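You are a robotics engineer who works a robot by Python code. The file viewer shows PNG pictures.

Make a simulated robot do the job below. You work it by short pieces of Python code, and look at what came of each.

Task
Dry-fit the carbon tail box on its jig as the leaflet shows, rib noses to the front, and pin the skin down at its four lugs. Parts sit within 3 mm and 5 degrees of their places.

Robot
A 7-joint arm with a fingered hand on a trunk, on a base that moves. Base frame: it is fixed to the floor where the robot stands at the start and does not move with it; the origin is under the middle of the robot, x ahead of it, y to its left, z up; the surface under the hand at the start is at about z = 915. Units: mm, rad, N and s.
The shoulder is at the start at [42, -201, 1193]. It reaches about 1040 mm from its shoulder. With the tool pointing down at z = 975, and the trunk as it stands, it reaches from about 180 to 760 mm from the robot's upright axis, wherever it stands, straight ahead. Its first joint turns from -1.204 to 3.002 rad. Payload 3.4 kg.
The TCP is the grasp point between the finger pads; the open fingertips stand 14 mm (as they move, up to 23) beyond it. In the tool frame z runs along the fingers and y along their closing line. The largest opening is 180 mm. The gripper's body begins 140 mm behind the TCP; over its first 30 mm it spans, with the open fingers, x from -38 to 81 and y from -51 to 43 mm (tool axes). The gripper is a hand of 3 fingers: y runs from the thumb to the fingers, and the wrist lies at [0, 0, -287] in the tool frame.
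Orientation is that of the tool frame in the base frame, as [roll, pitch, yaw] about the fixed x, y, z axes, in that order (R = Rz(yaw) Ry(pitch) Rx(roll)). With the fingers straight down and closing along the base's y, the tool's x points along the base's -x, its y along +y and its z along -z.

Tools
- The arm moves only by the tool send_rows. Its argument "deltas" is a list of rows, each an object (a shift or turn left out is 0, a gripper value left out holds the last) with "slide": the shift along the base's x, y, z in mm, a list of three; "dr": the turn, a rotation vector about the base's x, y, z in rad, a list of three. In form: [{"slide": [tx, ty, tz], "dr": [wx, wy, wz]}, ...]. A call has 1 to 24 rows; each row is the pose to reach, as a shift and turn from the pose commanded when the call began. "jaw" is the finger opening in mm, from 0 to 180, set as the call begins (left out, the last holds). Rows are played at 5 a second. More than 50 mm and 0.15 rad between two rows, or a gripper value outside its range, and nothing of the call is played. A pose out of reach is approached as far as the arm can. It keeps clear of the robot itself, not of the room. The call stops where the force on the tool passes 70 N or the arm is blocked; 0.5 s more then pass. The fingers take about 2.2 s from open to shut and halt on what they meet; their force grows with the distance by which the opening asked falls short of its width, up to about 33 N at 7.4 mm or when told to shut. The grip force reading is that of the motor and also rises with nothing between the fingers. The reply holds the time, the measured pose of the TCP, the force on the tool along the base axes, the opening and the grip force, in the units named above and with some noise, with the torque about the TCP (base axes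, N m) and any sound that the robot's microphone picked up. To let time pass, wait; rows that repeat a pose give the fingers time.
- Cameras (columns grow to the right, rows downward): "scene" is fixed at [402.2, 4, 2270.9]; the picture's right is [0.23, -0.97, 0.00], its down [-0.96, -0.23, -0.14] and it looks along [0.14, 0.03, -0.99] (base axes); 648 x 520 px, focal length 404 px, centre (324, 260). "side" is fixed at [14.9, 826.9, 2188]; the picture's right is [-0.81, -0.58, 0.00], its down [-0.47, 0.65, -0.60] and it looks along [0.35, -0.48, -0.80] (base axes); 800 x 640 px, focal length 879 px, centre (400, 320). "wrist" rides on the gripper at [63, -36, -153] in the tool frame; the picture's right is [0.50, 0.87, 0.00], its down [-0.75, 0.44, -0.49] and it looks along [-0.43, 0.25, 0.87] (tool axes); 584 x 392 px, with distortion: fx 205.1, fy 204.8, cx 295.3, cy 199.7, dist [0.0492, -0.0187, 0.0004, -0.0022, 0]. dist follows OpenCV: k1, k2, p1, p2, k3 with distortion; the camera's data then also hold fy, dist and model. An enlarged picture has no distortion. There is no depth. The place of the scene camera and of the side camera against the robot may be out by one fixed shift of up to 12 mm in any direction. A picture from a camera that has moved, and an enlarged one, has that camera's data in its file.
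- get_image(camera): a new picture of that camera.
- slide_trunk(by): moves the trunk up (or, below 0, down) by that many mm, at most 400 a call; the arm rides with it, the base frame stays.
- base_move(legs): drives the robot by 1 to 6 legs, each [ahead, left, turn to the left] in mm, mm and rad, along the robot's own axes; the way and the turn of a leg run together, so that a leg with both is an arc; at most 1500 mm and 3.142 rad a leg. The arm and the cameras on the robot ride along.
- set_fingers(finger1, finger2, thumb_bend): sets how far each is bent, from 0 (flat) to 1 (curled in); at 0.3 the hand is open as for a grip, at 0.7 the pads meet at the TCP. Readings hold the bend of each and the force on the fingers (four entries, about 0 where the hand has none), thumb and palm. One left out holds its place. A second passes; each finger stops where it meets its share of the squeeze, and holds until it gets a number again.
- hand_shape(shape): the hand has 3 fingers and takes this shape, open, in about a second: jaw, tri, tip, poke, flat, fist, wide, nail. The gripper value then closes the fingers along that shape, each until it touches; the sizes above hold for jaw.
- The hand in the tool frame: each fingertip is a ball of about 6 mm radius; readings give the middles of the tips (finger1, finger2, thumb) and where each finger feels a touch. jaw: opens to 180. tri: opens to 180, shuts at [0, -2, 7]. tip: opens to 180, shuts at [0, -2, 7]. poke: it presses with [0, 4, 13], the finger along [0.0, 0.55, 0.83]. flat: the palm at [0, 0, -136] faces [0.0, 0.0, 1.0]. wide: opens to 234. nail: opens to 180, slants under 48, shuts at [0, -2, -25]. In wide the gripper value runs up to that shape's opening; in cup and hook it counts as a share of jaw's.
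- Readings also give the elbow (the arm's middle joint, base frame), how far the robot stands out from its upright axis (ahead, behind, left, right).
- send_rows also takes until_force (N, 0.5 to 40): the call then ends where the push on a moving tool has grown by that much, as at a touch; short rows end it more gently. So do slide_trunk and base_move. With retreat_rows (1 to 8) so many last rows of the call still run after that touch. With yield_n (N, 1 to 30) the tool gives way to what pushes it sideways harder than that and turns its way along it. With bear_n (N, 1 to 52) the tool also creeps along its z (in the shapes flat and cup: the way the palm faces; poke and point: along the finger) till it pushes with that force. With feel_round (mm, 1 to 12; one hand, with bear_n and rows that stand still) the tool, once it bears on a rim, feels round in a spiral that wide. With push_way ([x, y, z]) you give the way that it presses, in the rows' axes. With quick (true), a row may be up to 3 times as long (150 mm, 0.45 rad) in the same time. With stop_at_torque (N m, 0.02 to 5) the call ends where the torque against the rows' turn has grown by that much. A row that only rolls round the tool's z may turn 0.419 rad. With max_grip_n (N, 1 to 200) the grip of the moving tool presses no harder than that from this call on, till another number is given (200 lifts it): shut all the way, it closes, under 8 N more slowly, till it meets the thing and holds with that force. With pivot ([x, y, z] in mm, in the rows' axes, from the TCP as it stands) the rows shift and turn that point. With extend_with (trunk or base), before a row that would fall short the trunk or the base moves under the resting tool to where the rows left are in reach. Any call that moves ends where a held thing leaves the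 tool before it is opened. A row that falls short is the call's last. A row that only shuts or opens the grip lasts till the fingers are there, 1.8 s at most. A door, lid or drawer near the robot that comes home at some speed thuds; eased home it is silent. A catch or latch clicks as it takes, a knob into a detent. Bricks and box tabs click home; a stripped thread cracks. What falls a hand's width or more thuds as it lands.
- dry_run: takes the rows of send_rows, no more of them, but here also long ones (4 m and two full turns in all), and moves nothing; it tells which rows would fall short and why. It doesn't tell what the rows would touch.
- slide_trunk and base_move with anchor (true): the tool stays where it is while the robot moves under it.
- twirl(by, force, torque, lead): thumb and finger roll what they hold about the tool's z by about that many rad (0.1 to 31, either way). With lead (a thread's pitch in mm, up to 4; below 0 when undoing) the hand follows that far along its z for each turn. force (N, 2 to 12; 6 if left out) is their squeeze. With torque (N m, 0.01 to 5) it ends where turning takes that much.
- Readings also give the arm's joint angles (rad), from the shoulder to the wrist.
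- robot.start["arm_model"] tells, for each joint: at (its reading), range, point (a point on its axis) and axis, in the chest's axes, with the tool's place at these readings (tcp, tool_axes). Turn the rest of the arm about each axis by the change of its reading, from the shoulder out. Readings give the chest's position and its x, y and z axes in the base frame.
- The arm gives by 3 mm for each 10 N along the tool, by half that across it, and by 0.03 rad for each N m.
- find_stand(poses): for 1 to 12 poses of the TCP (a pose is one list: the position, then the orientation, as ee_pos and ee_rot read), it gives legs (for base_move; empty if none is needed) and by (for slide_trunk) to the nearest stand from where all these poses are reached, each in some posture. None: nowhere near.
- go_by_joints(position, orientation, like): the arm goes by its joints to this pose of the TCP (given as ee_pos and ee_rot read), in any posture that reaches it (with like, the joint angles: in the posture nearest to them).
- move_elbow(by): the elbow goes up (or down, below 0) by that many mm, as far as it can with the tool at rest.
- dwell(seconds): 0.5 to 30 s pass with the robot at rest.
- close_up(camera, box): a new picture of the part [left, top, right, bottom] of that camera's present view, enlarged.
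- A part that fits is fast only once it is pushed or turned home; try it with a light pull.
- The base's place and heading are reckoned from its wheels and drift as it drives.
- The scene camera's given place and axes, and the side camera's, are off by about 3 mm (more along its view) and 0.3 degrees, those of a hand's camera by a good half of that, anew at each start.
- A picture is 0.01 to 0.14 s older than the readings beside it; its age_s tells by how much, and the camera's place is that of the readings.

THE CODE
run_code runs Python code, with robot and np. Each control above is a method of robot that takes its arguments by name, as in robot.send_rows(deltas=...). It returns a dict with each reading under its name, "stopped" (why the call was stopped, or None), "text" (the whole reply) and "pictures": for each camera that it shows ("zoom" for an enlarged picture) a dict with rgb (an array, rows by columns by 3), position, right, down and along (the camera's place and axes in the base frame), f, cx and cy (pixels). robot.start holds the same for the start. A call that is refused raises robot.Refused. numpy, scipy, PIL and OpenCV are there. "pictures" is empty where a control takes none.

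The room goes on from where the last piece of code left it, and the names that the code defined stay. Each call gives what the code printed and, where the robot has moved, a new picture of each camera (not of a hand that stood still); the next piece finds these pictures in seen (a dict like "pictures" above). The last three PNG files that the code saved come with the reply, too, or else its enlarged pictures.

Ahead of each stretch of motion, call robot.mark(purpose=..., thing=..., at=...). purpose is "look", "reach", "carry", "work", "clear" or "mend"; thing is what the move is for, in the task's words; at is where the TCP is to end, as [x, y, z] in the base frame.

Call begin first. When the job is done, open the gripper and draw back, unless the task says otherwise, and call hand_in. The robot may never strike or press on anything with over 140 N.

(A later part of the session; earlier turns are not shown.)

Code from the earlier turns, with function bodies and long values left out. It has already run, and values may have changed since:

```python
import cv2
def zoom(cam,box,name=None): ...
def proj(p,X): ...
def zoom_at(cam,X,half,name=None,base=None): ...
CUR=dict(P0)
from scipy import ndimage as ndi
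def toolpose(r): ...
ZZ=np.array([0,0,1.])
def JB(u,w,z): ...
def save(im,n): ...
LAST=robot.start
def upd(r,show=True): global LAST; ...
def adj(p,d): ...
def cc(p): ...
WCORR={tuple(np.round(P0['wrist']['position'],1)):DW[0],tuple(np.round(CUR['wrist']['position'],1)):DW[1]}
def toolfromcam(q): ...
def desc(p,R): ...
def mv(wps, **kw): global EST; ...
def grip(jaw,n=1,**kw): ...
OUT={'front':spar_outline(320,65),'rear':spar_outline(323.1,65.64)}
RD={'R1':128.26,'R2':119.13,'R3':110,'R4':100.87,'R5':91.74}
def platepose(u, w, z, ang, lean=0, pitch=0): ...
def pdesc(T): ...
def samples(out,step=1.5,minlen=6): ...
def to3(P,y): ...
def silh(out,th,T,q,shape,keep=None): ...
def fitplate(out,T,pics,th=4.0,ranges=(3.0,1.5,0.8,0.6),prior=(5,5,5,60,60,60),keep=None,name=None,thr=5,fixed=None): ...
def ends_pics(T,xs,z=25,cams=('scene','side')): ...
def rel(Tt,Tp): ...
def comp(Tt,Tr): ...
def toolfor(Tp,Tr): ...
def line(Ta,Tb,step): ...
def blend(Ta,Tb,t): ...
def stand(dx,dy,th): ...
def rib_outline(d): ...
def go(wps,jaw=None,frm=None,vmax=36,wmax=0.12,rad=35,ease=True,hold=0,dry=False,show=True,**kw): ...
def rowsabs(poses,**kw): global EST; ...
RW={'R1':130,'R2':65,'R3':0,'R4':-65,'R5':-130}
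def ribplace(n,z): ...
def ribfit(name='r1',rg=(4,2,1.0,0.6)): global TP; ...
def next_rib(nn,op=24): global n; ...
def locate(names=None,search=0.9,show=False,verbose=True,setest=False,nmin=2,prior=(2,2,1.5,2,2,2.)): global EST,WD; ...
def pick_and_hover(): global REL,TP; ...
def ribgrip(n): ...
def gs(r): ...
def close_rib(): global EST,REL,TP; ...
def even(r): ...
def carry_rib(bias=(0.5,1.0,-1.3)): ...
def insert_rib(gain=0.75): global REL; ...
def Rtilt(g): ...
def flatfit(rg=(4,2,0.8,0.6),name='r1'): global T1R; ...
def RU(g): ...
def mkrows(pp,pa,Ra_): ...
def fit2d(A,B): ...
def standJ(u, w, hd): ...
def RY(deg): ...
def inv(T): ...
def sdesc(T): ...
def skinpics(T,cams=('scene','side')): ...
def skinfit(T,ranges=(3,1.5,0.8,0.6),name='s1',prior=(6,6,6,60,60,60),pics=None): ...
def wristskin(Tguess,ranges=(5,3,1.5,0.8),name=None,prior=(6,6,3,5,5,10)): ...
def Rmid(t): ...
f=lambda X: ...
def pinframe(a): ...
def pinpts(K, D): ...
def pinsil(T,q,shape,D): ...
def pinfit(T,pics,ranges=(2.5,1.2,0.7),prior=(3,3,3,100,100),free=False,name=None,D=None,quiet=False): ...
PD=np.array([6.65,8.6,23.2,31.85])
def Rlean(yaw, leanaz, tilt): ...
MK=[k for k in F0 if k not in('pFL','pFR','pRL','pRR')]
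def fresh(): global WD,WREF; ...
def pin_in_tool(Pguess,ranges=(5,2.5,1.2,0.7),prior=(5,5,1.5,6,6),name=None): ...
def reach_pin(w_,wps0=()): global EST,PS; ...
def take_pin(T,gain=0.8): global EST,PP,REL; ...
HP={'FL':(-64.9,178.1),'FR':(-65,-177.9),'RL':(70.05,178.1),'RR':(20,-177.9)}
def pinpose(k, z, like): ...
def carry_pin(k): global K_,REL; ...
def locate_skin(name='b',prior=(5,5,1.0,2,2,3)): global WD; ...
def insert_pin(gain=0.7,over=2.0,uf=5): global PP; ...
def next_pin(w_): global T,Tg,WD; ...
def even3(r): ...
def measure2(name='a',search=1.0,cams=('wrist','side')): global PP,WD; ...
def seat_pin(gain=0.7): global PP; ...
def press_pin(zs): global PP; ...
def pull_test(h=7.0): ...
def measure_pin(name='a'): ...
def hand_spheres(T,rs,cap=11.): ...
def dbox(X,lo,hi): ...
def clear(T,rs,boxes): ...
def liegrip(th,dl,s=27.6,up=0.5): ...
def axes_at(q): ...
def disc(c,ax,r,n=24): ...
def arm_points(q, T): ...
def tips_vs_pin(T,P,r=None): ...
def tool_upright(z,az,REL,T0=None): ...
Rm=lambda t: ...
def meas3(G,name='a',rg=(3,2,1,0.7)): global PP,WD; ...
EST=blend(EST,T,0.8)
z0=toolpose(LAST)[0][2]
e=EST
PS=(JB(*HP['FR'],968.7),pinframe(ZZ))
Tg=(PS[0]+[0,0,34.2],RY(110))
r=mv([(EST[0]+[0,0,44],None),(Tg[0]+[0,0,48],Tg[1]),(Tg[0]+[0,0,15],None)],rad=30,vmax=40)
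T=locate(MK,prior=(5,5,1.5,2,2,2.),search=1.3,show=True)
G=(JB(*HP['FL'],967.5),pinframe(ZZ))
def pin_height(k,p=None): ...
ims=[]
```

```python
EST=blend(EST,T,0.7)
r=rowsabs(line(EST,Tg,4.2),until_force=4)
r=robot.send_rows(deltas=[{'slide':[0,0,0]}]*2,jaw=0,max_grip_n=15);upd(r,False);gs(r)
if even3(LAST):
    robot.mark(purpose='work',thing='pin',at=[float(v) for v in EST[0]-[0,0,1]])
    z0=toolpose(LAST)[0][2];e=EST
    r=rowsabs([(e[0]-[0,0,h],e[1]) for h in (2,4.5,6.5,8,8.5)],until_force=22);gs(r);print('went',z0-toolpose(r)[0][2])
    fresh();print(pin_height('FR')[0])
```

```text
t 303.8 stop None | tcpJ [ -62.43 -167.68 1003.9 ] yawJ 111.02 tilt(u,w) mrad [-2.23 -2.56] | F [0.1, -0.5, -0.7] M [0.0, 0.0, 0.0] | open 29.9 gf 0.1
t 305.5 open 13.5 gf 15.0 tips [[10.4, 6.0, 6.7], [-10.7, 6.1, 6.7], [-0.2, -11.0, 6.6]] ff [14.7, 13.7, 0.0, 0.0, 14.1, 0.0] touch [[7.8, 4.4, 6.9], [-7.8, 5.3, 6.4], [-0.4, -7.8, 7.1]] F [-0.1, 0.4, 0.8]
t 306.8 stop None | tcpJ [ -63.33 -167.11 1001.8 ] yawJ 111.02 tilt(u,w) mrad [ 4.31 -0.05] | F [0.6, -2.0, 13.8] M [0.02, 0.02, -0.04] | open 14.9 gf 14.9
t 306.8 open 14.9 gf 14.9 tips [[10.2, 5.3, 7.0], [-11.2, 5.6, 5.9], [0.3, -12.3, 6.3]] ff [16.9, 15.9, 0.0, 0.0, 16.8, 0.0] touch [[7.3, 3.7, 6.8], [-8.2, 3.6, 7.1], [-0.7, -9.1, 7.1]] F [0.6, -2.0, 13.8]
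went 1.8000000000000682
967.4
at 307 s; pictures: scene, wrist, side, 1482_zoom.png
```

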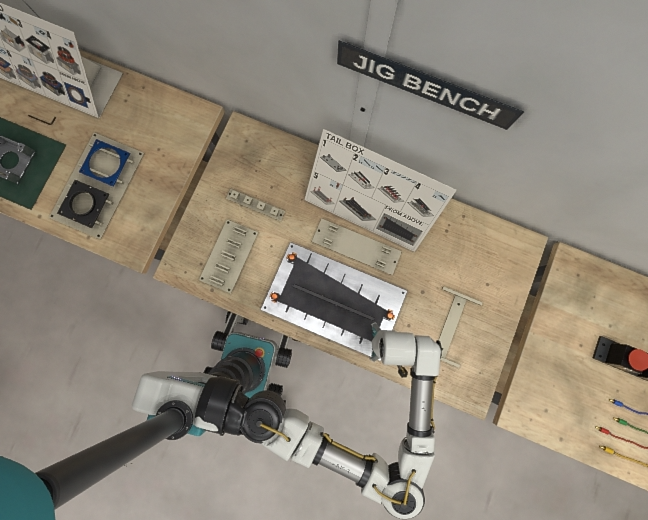

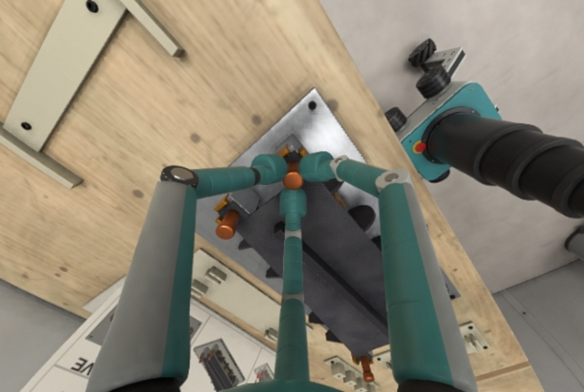

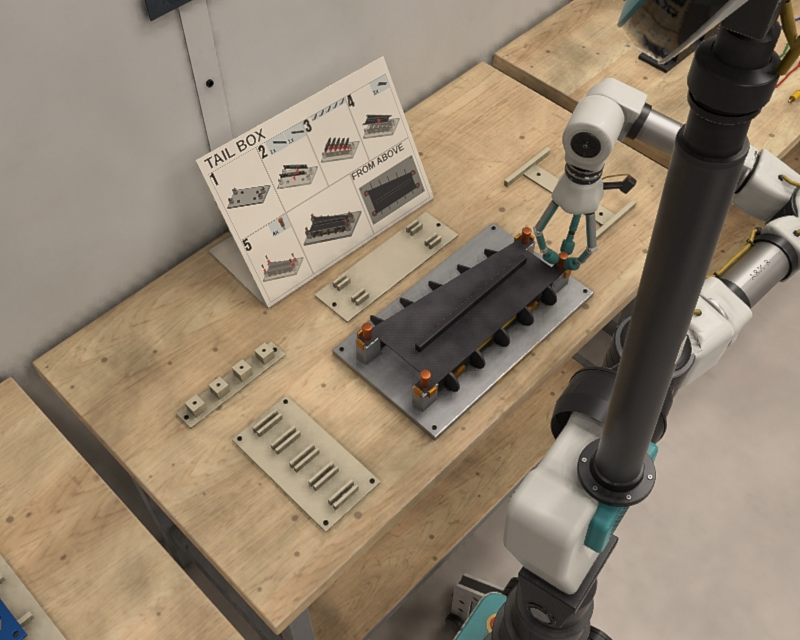

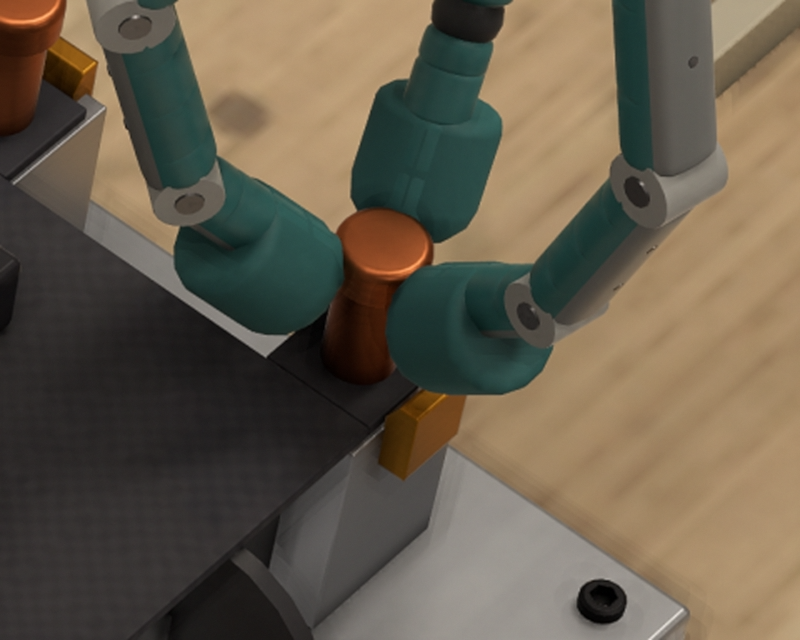

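```python
Pend=JB(-70,-330,1110)
robot.mark(purpose='clear',thing='pin',at=[float(v) for v in Pend])
r=rowsabs([(EST[0]+[0,0,4],EST[1])]*2,jaw=34);gs(r)
r=mv([(EST[0]+[0,0,70],None),(Pend,None)],rad=35,vmax=36,jaw=60);gs(r)
fresh()
for k in ('FL','RL','RR','FR'):
    G=(JB(*HP[k],967.5),pinframe(ZZ));print(k,pin_height(k)[0],end=' ');pinfit(G,[zoom_at('scene',G[0],54),zoom_at('side',G[0],66)],prior=(1,1,3,40,40))
S=skinfit(platepose(0,0,964.4,0.),ranges=(2,1.0,0.6),name=None)
zoom('scene',[255,225,415,365],'a');zoom('side',[325,205,605,440],'b')
im0=robot.start['pictures']['scene']['rgb'];save(np.hstack([im0,CUR['scene']['rgb']]),'c')
```

```text
t 307.8 stop None | tcpJ [ -63.34 -166.4   999.1 ] yawJ 111.08 tilt(u,w) mrad [-1.65 -1.27] | F [0.3, 0.5, 0.7] M [0.01, 0.01, 0.02] | open 32.7 gf 0.0
t 307.8 open 32.7 gf 0.0 tips [[17.5, 9.8, 6.9], [-18.6, 10.3, 6.9], [-0.4, -23.4, 7.5]] ff [0.0, 0.0, 0.0, 0.1, 0.0, 0.1] touch None F [0.3, 0.5, 0.7]
t 310.2 stop None | tcpJ [ -64.23 -321.05 1111.9 ] yawJ 111.08 tilt(u,w) mrad [-2.08 -0.17] | F [0.1, -0.6, -0.2] M [0.02, 0.0, -0.01] | open 60.7 gf 0.1
t 310.2 open 60.7 gf 0.1 tips [[32.4, 18.6, 6.8], [-30.9, 18.1, 7.0], [0.2, -36.4, 6.9]] ff [0.0, 0.1, 0.0, 0.0, 0.1, 0.1] touch None F [0.1, -0.6, -0.2]
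FL 967.0 pin shoulder [-65.54 178.78 968.81] tip [-65.57 178.71 952.81] axis(u,w,z) [0.002, 0.004, 1.0] n [107, 144] med 0.59 sd [0.18 0.16 0.38 7.53 7.71] 
RL 967.5 pin shoulder [ 69.9  178.2  967.88] tip [ 69.83 178.12 951.88] axis(u,w,z) [0.004, 0.004, 1.0] n [94, 129] med 0.42 sd [0.2  0.14 0.35 6.99 8.18] 
RR 967.6 pin shoulder [  19.86 -177.99  967.71] tip [  19.88 -177.9   951.71] axis(u,w,z) [-0.002, -0.006, 1.0] n [105, 147] med 0.38 sd [0.19 0.22 0.32 7.95 7.67] 
FR 967.6 pin shoulder [ -65.01 -178.04  967.75] tip [ -64.97 -178.07  951.75] axis(u,w,z) [-0.003, 0.002, 1.0] n [98, 149] med 0.45 sd [0.18 0.24 0.36 8.87 7.81] 
n [789, 727, 202, 168] med 0.41 sd [0.03 0.09 0.06 0.51 0.28 1.28]
skin J [ -0.02   0.12 964.94] ang -0.02 deg | holes FL [-64.9, 178.1, 965.3] FR [-65.1, -177.9, 964.9] RL [70.1, 178.1, 965.0] RR [19.9, -177.9, 964.6]
at 310 s; pictures: scene, wrist, side, a.png, b.png, c.png
```

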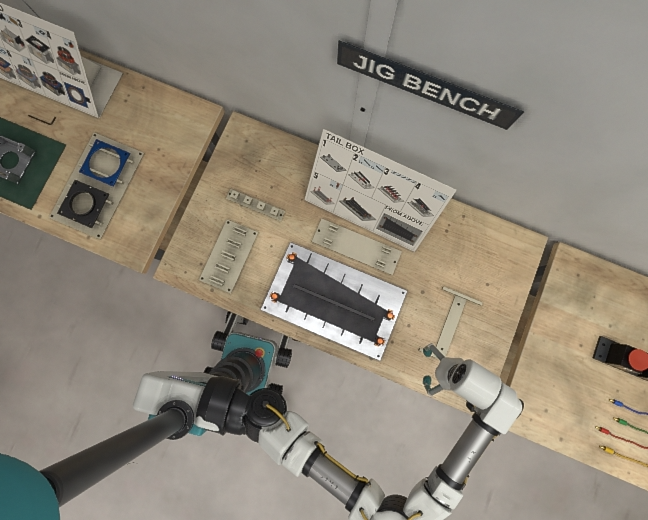

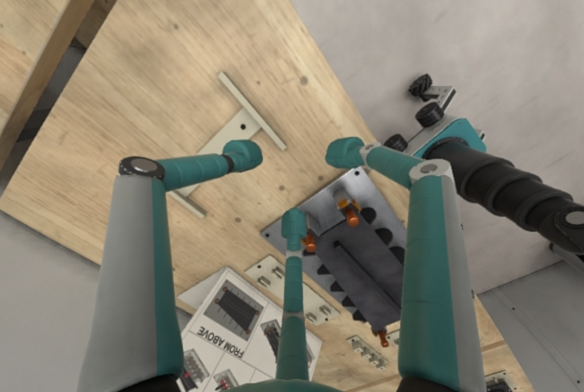

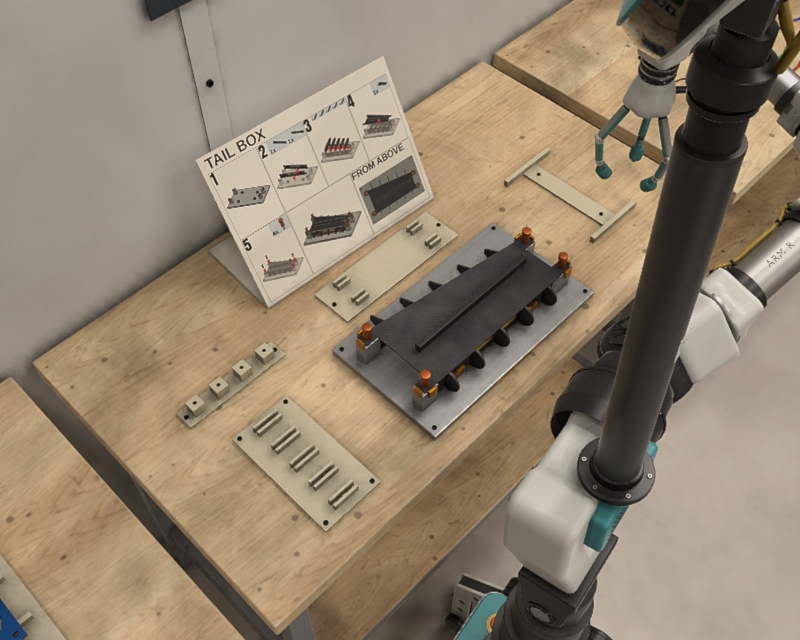

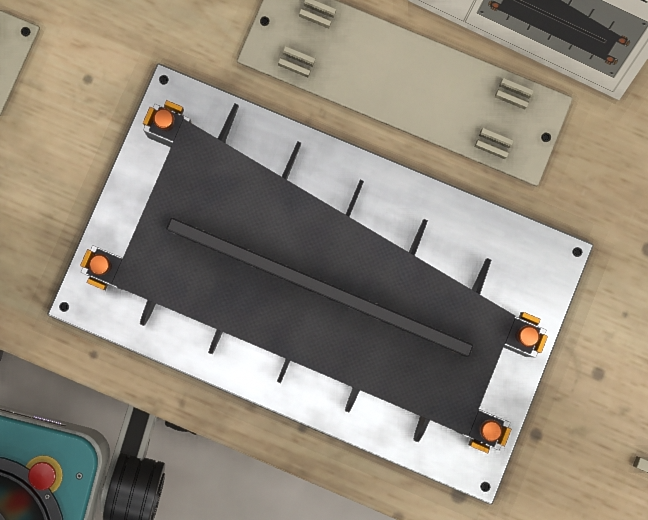

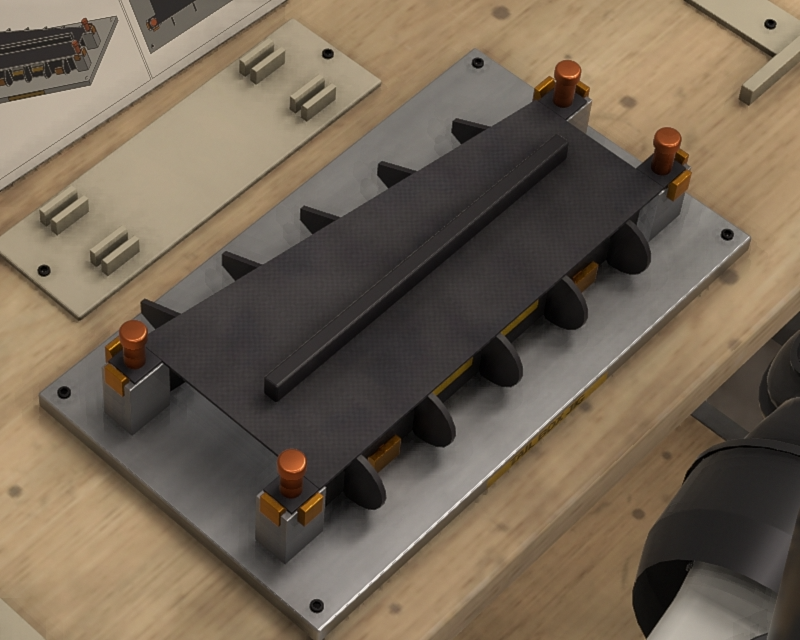

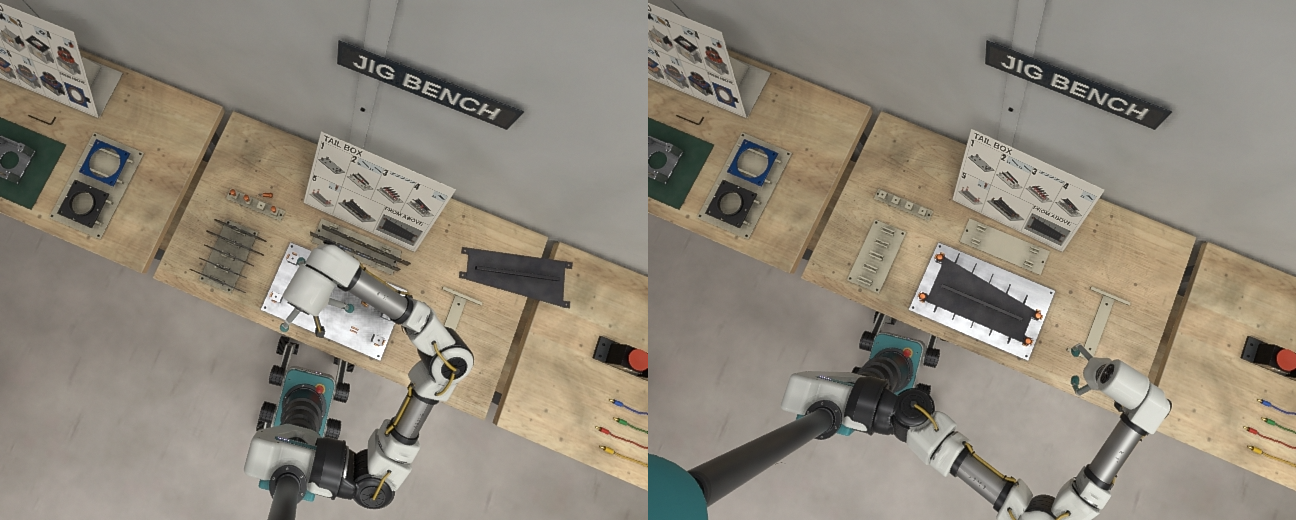

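```python
T=locate(MK,prior=(5,5,2,2,2,2.),search=1.3,verbose=False)
G=(JB(*HP['FL'],967.5),pinframe(ZZ))
pics=[zoom_at('wrist',G[0]+[0,0,15],48),zoom_at('scene',G[0],54),zoom_at('side',G[0],66)]
pinfit(G,pics,prior=(1,1,3,40,40),name='a')
for k in ['R1','R2','R3','R4','R5']:
    T_=ribplace(k,914.3);print(k,'target u %.1f w %.0f:'%(-65+RD[k]/2,RW[k]),end=' ')
    h=RD[k]/2+14
    fitplate(OUT[k],T_,ends_pics(T_,(0,)),ranges=(1.5,1.0,0.6),keep=lambda P:np.abs(P[:,0])>h)
```

```text
est   J [ -70. -330. 1110.] yaw 110.00 tilt [-0.  0.]
read  J [ -64.23 -321.05 1111.9 ] yaw 111.08 tilt [-2.08 -0.17]
pnp   J [ -70.65 -330.12 1109.46] yaw 110.17 tilt [-1.54 -0.2 ]
pin shoulder [-65.55 178.84 968.85] tip [-65.57 178.79 952.85] axis(u,w,z) [0.001, 0.003, 1.0] n [0, 105, 146] med 0.63 sd [0.17 0.16 0.37 8.13 8.02] 
R1 target u -0.9 w 130: J [ -1.45 130.49 914.31] ang 179.99  lean -0.33 pitch -0.06 deg n [85, 63] med 0.22 sd [0.2  0.17 0.25 5.68 2.5  0.93]
R2 target u -5.4 w 65: J [ -5.52  65.52 914.23] ang -180.00  lean -0.45 pitch 0.01 deg n [96, 62] med 0.3 sd [0.19 0.19 0.25 5.95 2.67 1.02]
R3 target u -10.0 w 0: J [ -9.84   0.39 914.31] ang -179.86  lean 0.40 pitch 0.04 deg n [163, 63] med 0.22 sd [0.22 0.14 0.29 4.49 3.19 0.84]
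R4 target u -14.6 w -65: J [-14.66 -64.48 914.36] ang 179.90  lean 0.26 pitch 0.03 deg n [82, 59] med 0.23 sd [0.23 0.2  0.33 6.01 3.69 1.33]
R5 target u -19.1 w -130: J [ -19.45 -129.14  914.42] ang -179.99  lean 0.13 pitch 0.03 deg n [78, 64] med 0.27 sd [0.23 0.21 0.34 6.21 3.9  1.56]
at 310 s; pictures: a.png
```

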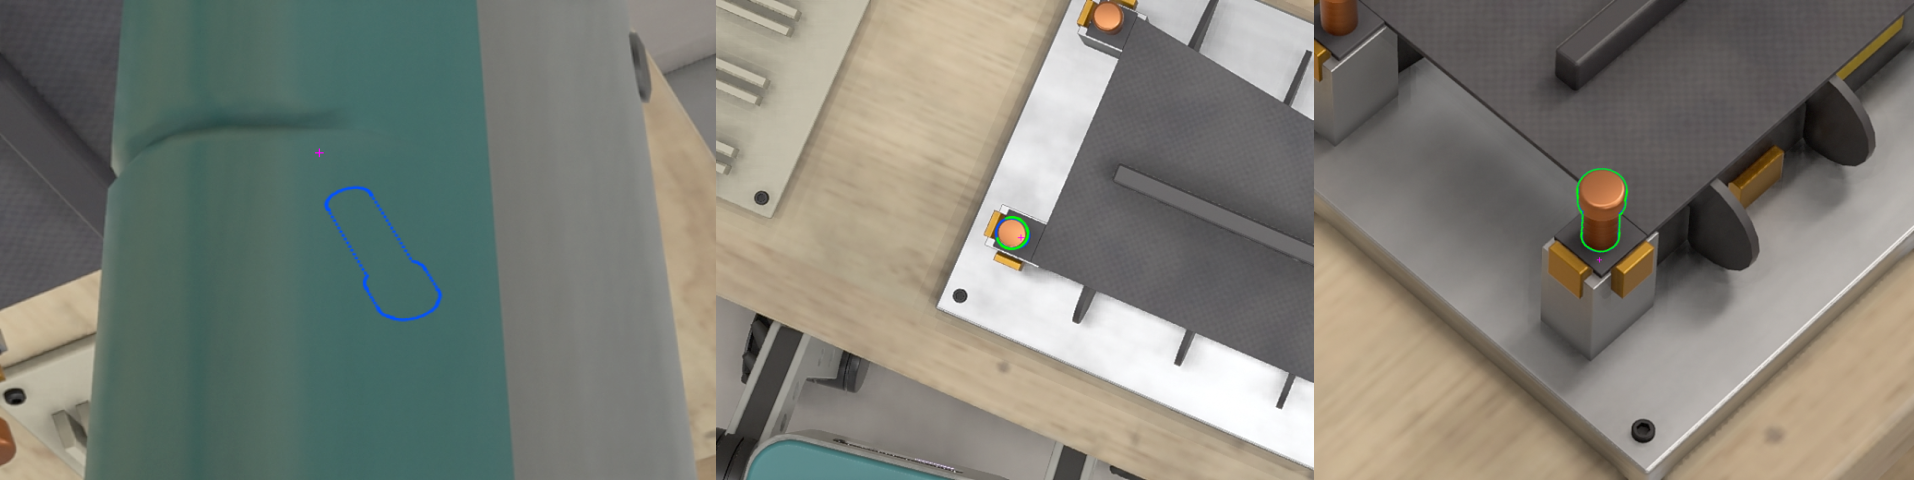

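```python
if T is not None: EST=blend(EST,T,0.7);WD=WCORR[tuple(np.round(CUR['wrist']['position'],1))]
K_='FL';PS=(JB(-65.2,178.4,968.8),pinframe(ZZ));Tg=(PS[0]+[0,0,34.4],RY(122))
robot.mark(purpose='reach',thing='pin',at=[float(v) for v in Tg[0]])
r=mv([(Tg[0]+[0,0,56],Tg[1]),(Tg[0]+[0,0,15],None)],rad=36,vmax=42,jaw=31)
fresh();T=locate(MK,prior=(5,5,1.5,2,2,2.),search=1.2,verbose=False)
if T is not None:
    WD=WCORR[tuple(np.round(CUR['wrist']['position'],1))]
    PP=pinfit(PS,[zoom_at('wrist',PS[0]+[0,0,15],48),zoom_at('side',PS[0]+[0,0,15],66)],prior=(1,1,2,30,30),name='a')
    if np.linalg.norm(T[0]-EST[0])<4:
        EST=blend(EST,T,0.7)
        r=rowsabs(line(EST,Tg,4.2),until_force=4)
        r=robot.send_rows(deltas=[{'slide':[0,0,0]}]*2,jaw=0,max_grip_n=15);upd(r,False);gs(r)
        if even3(LAST):
            robot.mark(purpose='work',thing='pin',at=[float(v) for v in EST[0]-[0,0,1]])
            z0=toolpose(LAST)[0][2];e=EST
            r=rowsabs([(e[0]-[0,0,h],e[1]) for h in (2,4.5,6.5,8,8.5)],until_force=22);gs(r);print('went',z0-toolpose(r)[0][2])
```

```text
t 313.8 stop None | tcpJ [ -68.1   188.63 1020.1 ] yawJ 122.48 tilt(u,w) mrad [ 0.47 -6.33] | F [0.4, 0.2, 0.7] M [0.03, 0.0, -0.02] | open 30.9 gf 0.1
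est   J [ -65.2  178.4 1018.2] yaw 122.00 tilt [0. 0.]
read  J [ -68.1   188.63 1020.1 ] yaw 122.48 tilt [ 0.47 -6.33]
pnp   J [ -65.11  178.76 1019.1 ] yaw 121.62 tilt [-0.64 -5.6 ]
pin shoulder [-65.27 178.14 967.93] tip [-65.23 177.82 951.93] axis(u,w,z) [-0.002, 0.02, 1.0] n [113, 144] med 0.95 sd [0.09 0.1  0.25 7.86 7.11] 
t 315.2 stop None | tcpJ [ -68.18  189.13 1004.3 ] yawJ 123.05 tilt(u,w) mrad [-4.73  3.6 ] | F [1.2, -0.3, -0.6] M [0.0, 0.0, 0.03] | open 30.9 gf 0.1
t 316.9 open 11.8 gf 15.3 tips [[11.1, 7.0, 6.3], [-9.9, 5.8, 6.3], [0.1, -11.3, 7.1]] ff [13.3, 12.6, 0.1, 0.0, 15.7, 0.0] touch [[8.4, 4.6, 7.5], [-6.2, 5.1, 7.4], [-0.6, -6.9, 6.8]] F [1.3, -1.4, -0.2]
t 318.2 stop None | tcpJ [ -67.77  188.48 1003.1 ] yawJ 122.99 tilt(u,w) mrad [-0.57  2.72] | F [1.1, -4.2, 16.0] M [-0.04, -0.01, -0.02] | open 12.8 gf 15.1
t 318.2 open 12.8 gf 15.1 tips [[10.9, 6.3, 6.5], [-9.6, 5.7, 5.7], [0.1, -11.3, 7.1]] ff [16.2, 14.9, 0.0, 0.0, 20.5, 0.0] touch [[8.5, 4.6, 6.8], [-6.8, 3.3, 7.0], [0.9, -8.2, 7.1]] F [1.1, -4.2, 16.0]
went 1.2999999999999545
at 318 s; pictures: scene, wrist, side, a.png
```

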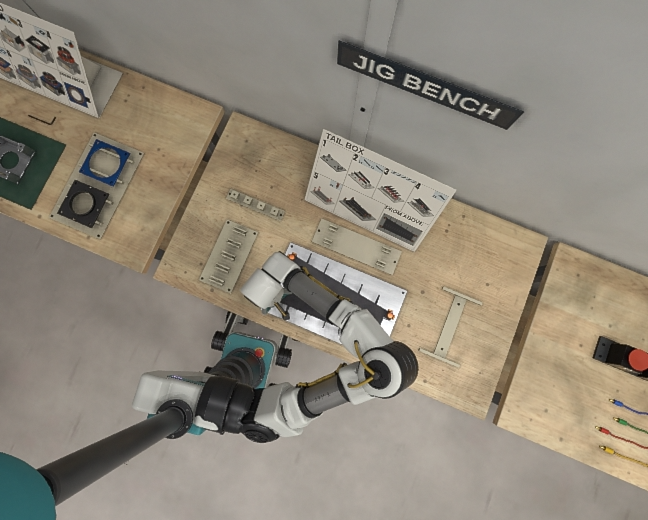

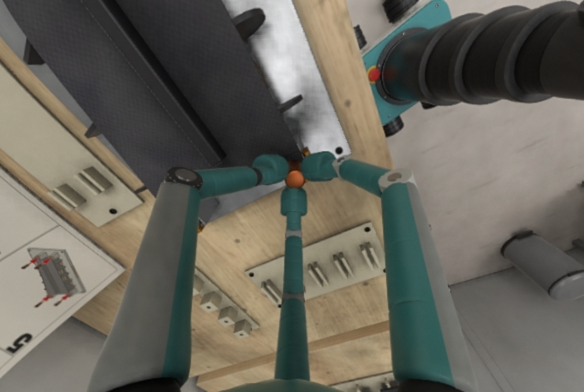

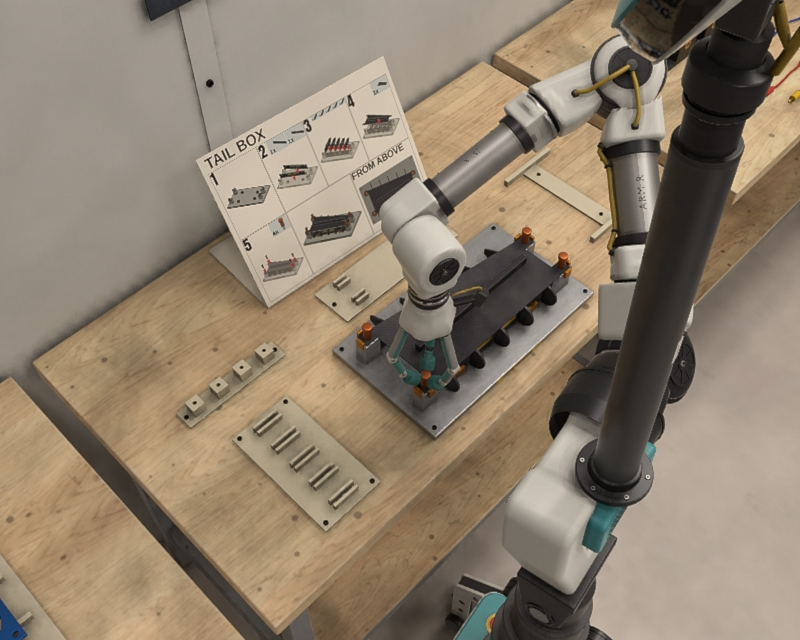

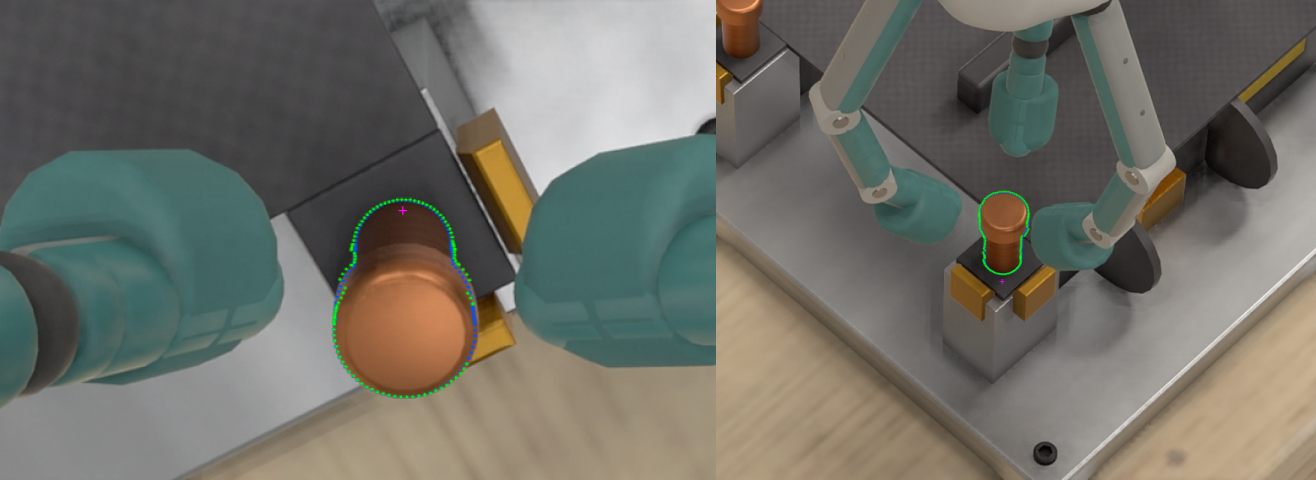

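```python
Pend=JB(30,350,1110)
robot.mark(purpose='clear',thing='pin',at=[float(v) for v in Pend])
r=rowsabs([(EST[0]+[0,0,5],EST[1])]*2,jaw=36);gs(r)
r=mv([(EST[0]+[0,0,70],None),(Pend,RY(150))],rad=35,vmax=36,jaw=70);gs(r)
fresh()
for k in ('FL','RL','RR','FR'):
    G=(JB(*HP[k],967.5),pinframe(ZZ));print(k,pin_height(k)[0],end=' ');pinfit(G,[zoom_at('scene',G[0],54),zoom_at('side',G[0],66)],prior=(1,1,3,40,40))
S=skinfit(platepose(0,0,964.4,0.),ranges=(2,1.0,0.6),name=None)
zoom('side',[325,205,605,440],'b');
```

```text
t 319.2 stop None | tcpJ [ -68.87  189.02 1002.5 ] yawJ 122.99 tilt(u,w) mrad [-2.5   3.85] | F [-1.3, 0.2, 0.2] M [-0.02, 0.0, 0.0] | open 32.9 gf 0.1
t 319.2 open 32.9 gf 0.1 tips [[18.5, 11.7, 7.0], [-18.1, 9.5, 6.3], [-0.5, -21.9, 7.3]] ff [0.0, 0.0, 0.0, 0.1, 0.0, 0.0] touch None F [-1.3, 0.2, 0.2]
t 321.5 stop None | tcpJ [ -10.05  291.9  1095.5 ] yawJ 139.44 tilt(u,w) mrad [1.75 1.13] | F [0.4, 0.4, 0.3] M [-0.03, 0.0, 0.02] | open 69.9 gf 0.1
t 321.5 open 69.9 gf 0.1 tips [[36.6, 21.3, 7.2], [-36.0, 20.7, 6.8], [0.5, -41.0, 6.7]] ff [0.1, 0.0, 0.0, 0.0, 0.0, 0.0] touch None F [0.4, 0.4, 0.3]
FL 967.2 pin shoulder [-65.65 178.78 968.8 ] tip [-65.67 178.91 952.8 ] axis(u,w,z) [0.001, -0.008, 1.0] n [107, 146] med 0.60 sd [0.17 0.16 0.37 7.5  7.78] 
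RL 967.4 pin shoulder [ 69.94 178.14 967.64] tip [ 69.82 178.1  951.64] axis(u,w,z) [0.008, 0.002, 1.0] n [0, 130] med 0.34 sd [0.84 0.5  1.31 7.39 9.09] 
RR 967.6 pin shoulder [  19.88 -177.9   967.71] tip [  19.91 -177.76  951.72] axis(u,w,z) [-0.002, -0.009, 1.0] n [56, 144] med 0.40 sd [0.28 0.31 0.49 9.39 9.  ] 
FR 967.7 pin shoulder [ -64.97 -178.13  967.68] tip [ -64.94 -178.14  951.68] axis(u,w,z) [-0.002, 0.001, 1.0] n [93, 149] med 0.39 sd [0.18 0.24 0.37 9.36 7.88] 
n [432, 196, 191, 170] med 0.39 sd [0.05 0.11 0.07 0.57 0.39 1.34]
skin J [ -0.     0.12 964.94] ang -0.03 deg | holes FL [-64.9, 178.2, 965.3] FR [-65.1, -177.8, 964.9] RL [70.1, 178.1, 965.0] RR [19.9, -177.9, 964.7]
at 321 s; pictures: scene, wrist, side, b.png
```

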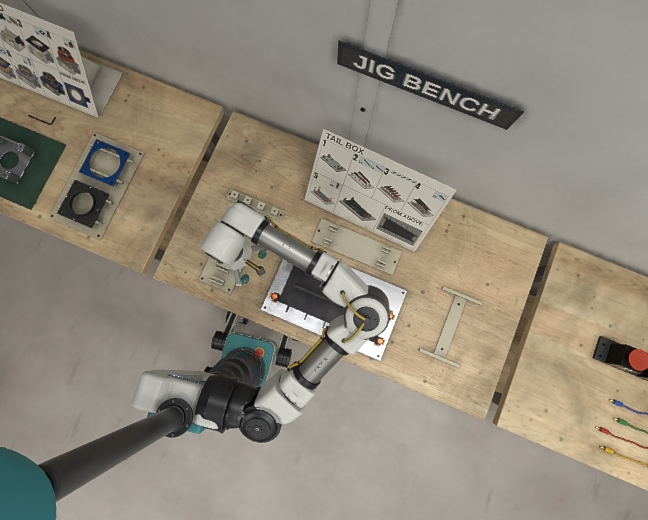

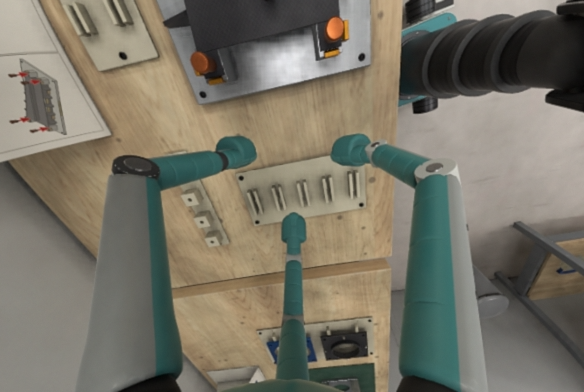

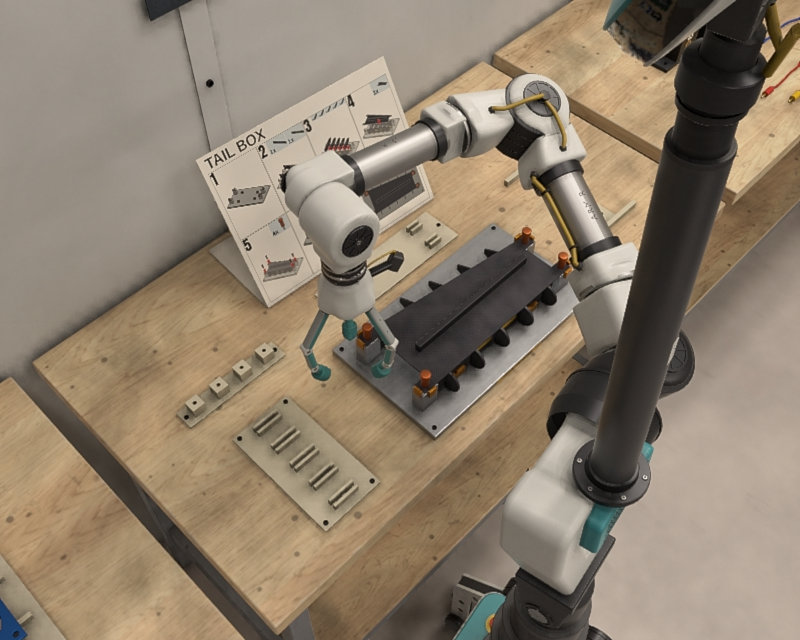

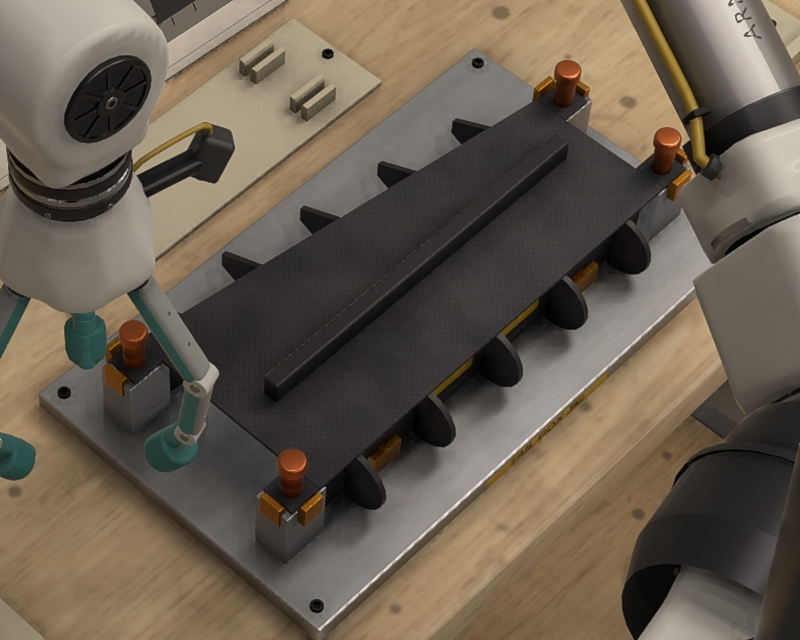

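```python
print(LAST['text'])
p1=robot.get_image(camera='wrist')['pictures']['wrist'];p2=robot.get_image(camera='wrist')['pictures']['wrist']
print(np.linalg.norm(p1['position']-p2['position']),desc(*toolfromcam(cc(p2))))
```

```text
time: 321.5
ee_pos: [502.3, 276.4, 1095.5]
ee_rot: [-3.141, 0.002, -2.436]
contact_force: [0.4, 0.4, 0.3]
moment: [-0.03, 0.0, 0.02]
opening: 69.9
gripper_force: 0.1
shape: jaw
bend: [0.55, 0.54, 0.55]
finger forces: [0.1, 0.0, 0.0, 0.0, 0.0, 0.0]
fingertips: [[36.6, 21.3, 7.2], [-36.0, 20.7, 6.8], [0.5, -41.0, 6.7]]
joint angles: [-1.063, 2.569, 1.511, 1.857, -1.166, 1.642, 2.166]
elbow: [435.8, -68.6, 1346.4]
out of reach, approached as far as the arm can: row 7 (row 7: joint 2 at its end (1 is at the shoulder); short by 18.0 mm and 0.052 rad)
joints allow a turn about the tool's z of: [0.873, -5.061]
trunk travel left (down, up): [-311.0, 232.0]
robot x, y, heading: [86.9, 309.8, 0.014]
stands out: [525.0, 269.0, 244.0, 454.0]
chest position: [109.6, 304.7, 1203.1]
chest axes: [[0.9977, 0.0133, -0.0668], [-0.0131, 0.9999, 0.0033], [0.0668, -0.0024, 0.9978]]
0.0 J [  -5.6   280.71 1094.  ] yaw 138.48 tilt [1.97 1.48]
at 321 s; pictures: none, as the robot has not moved
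```

Request:
hand_in()

```text
Handed in.
```

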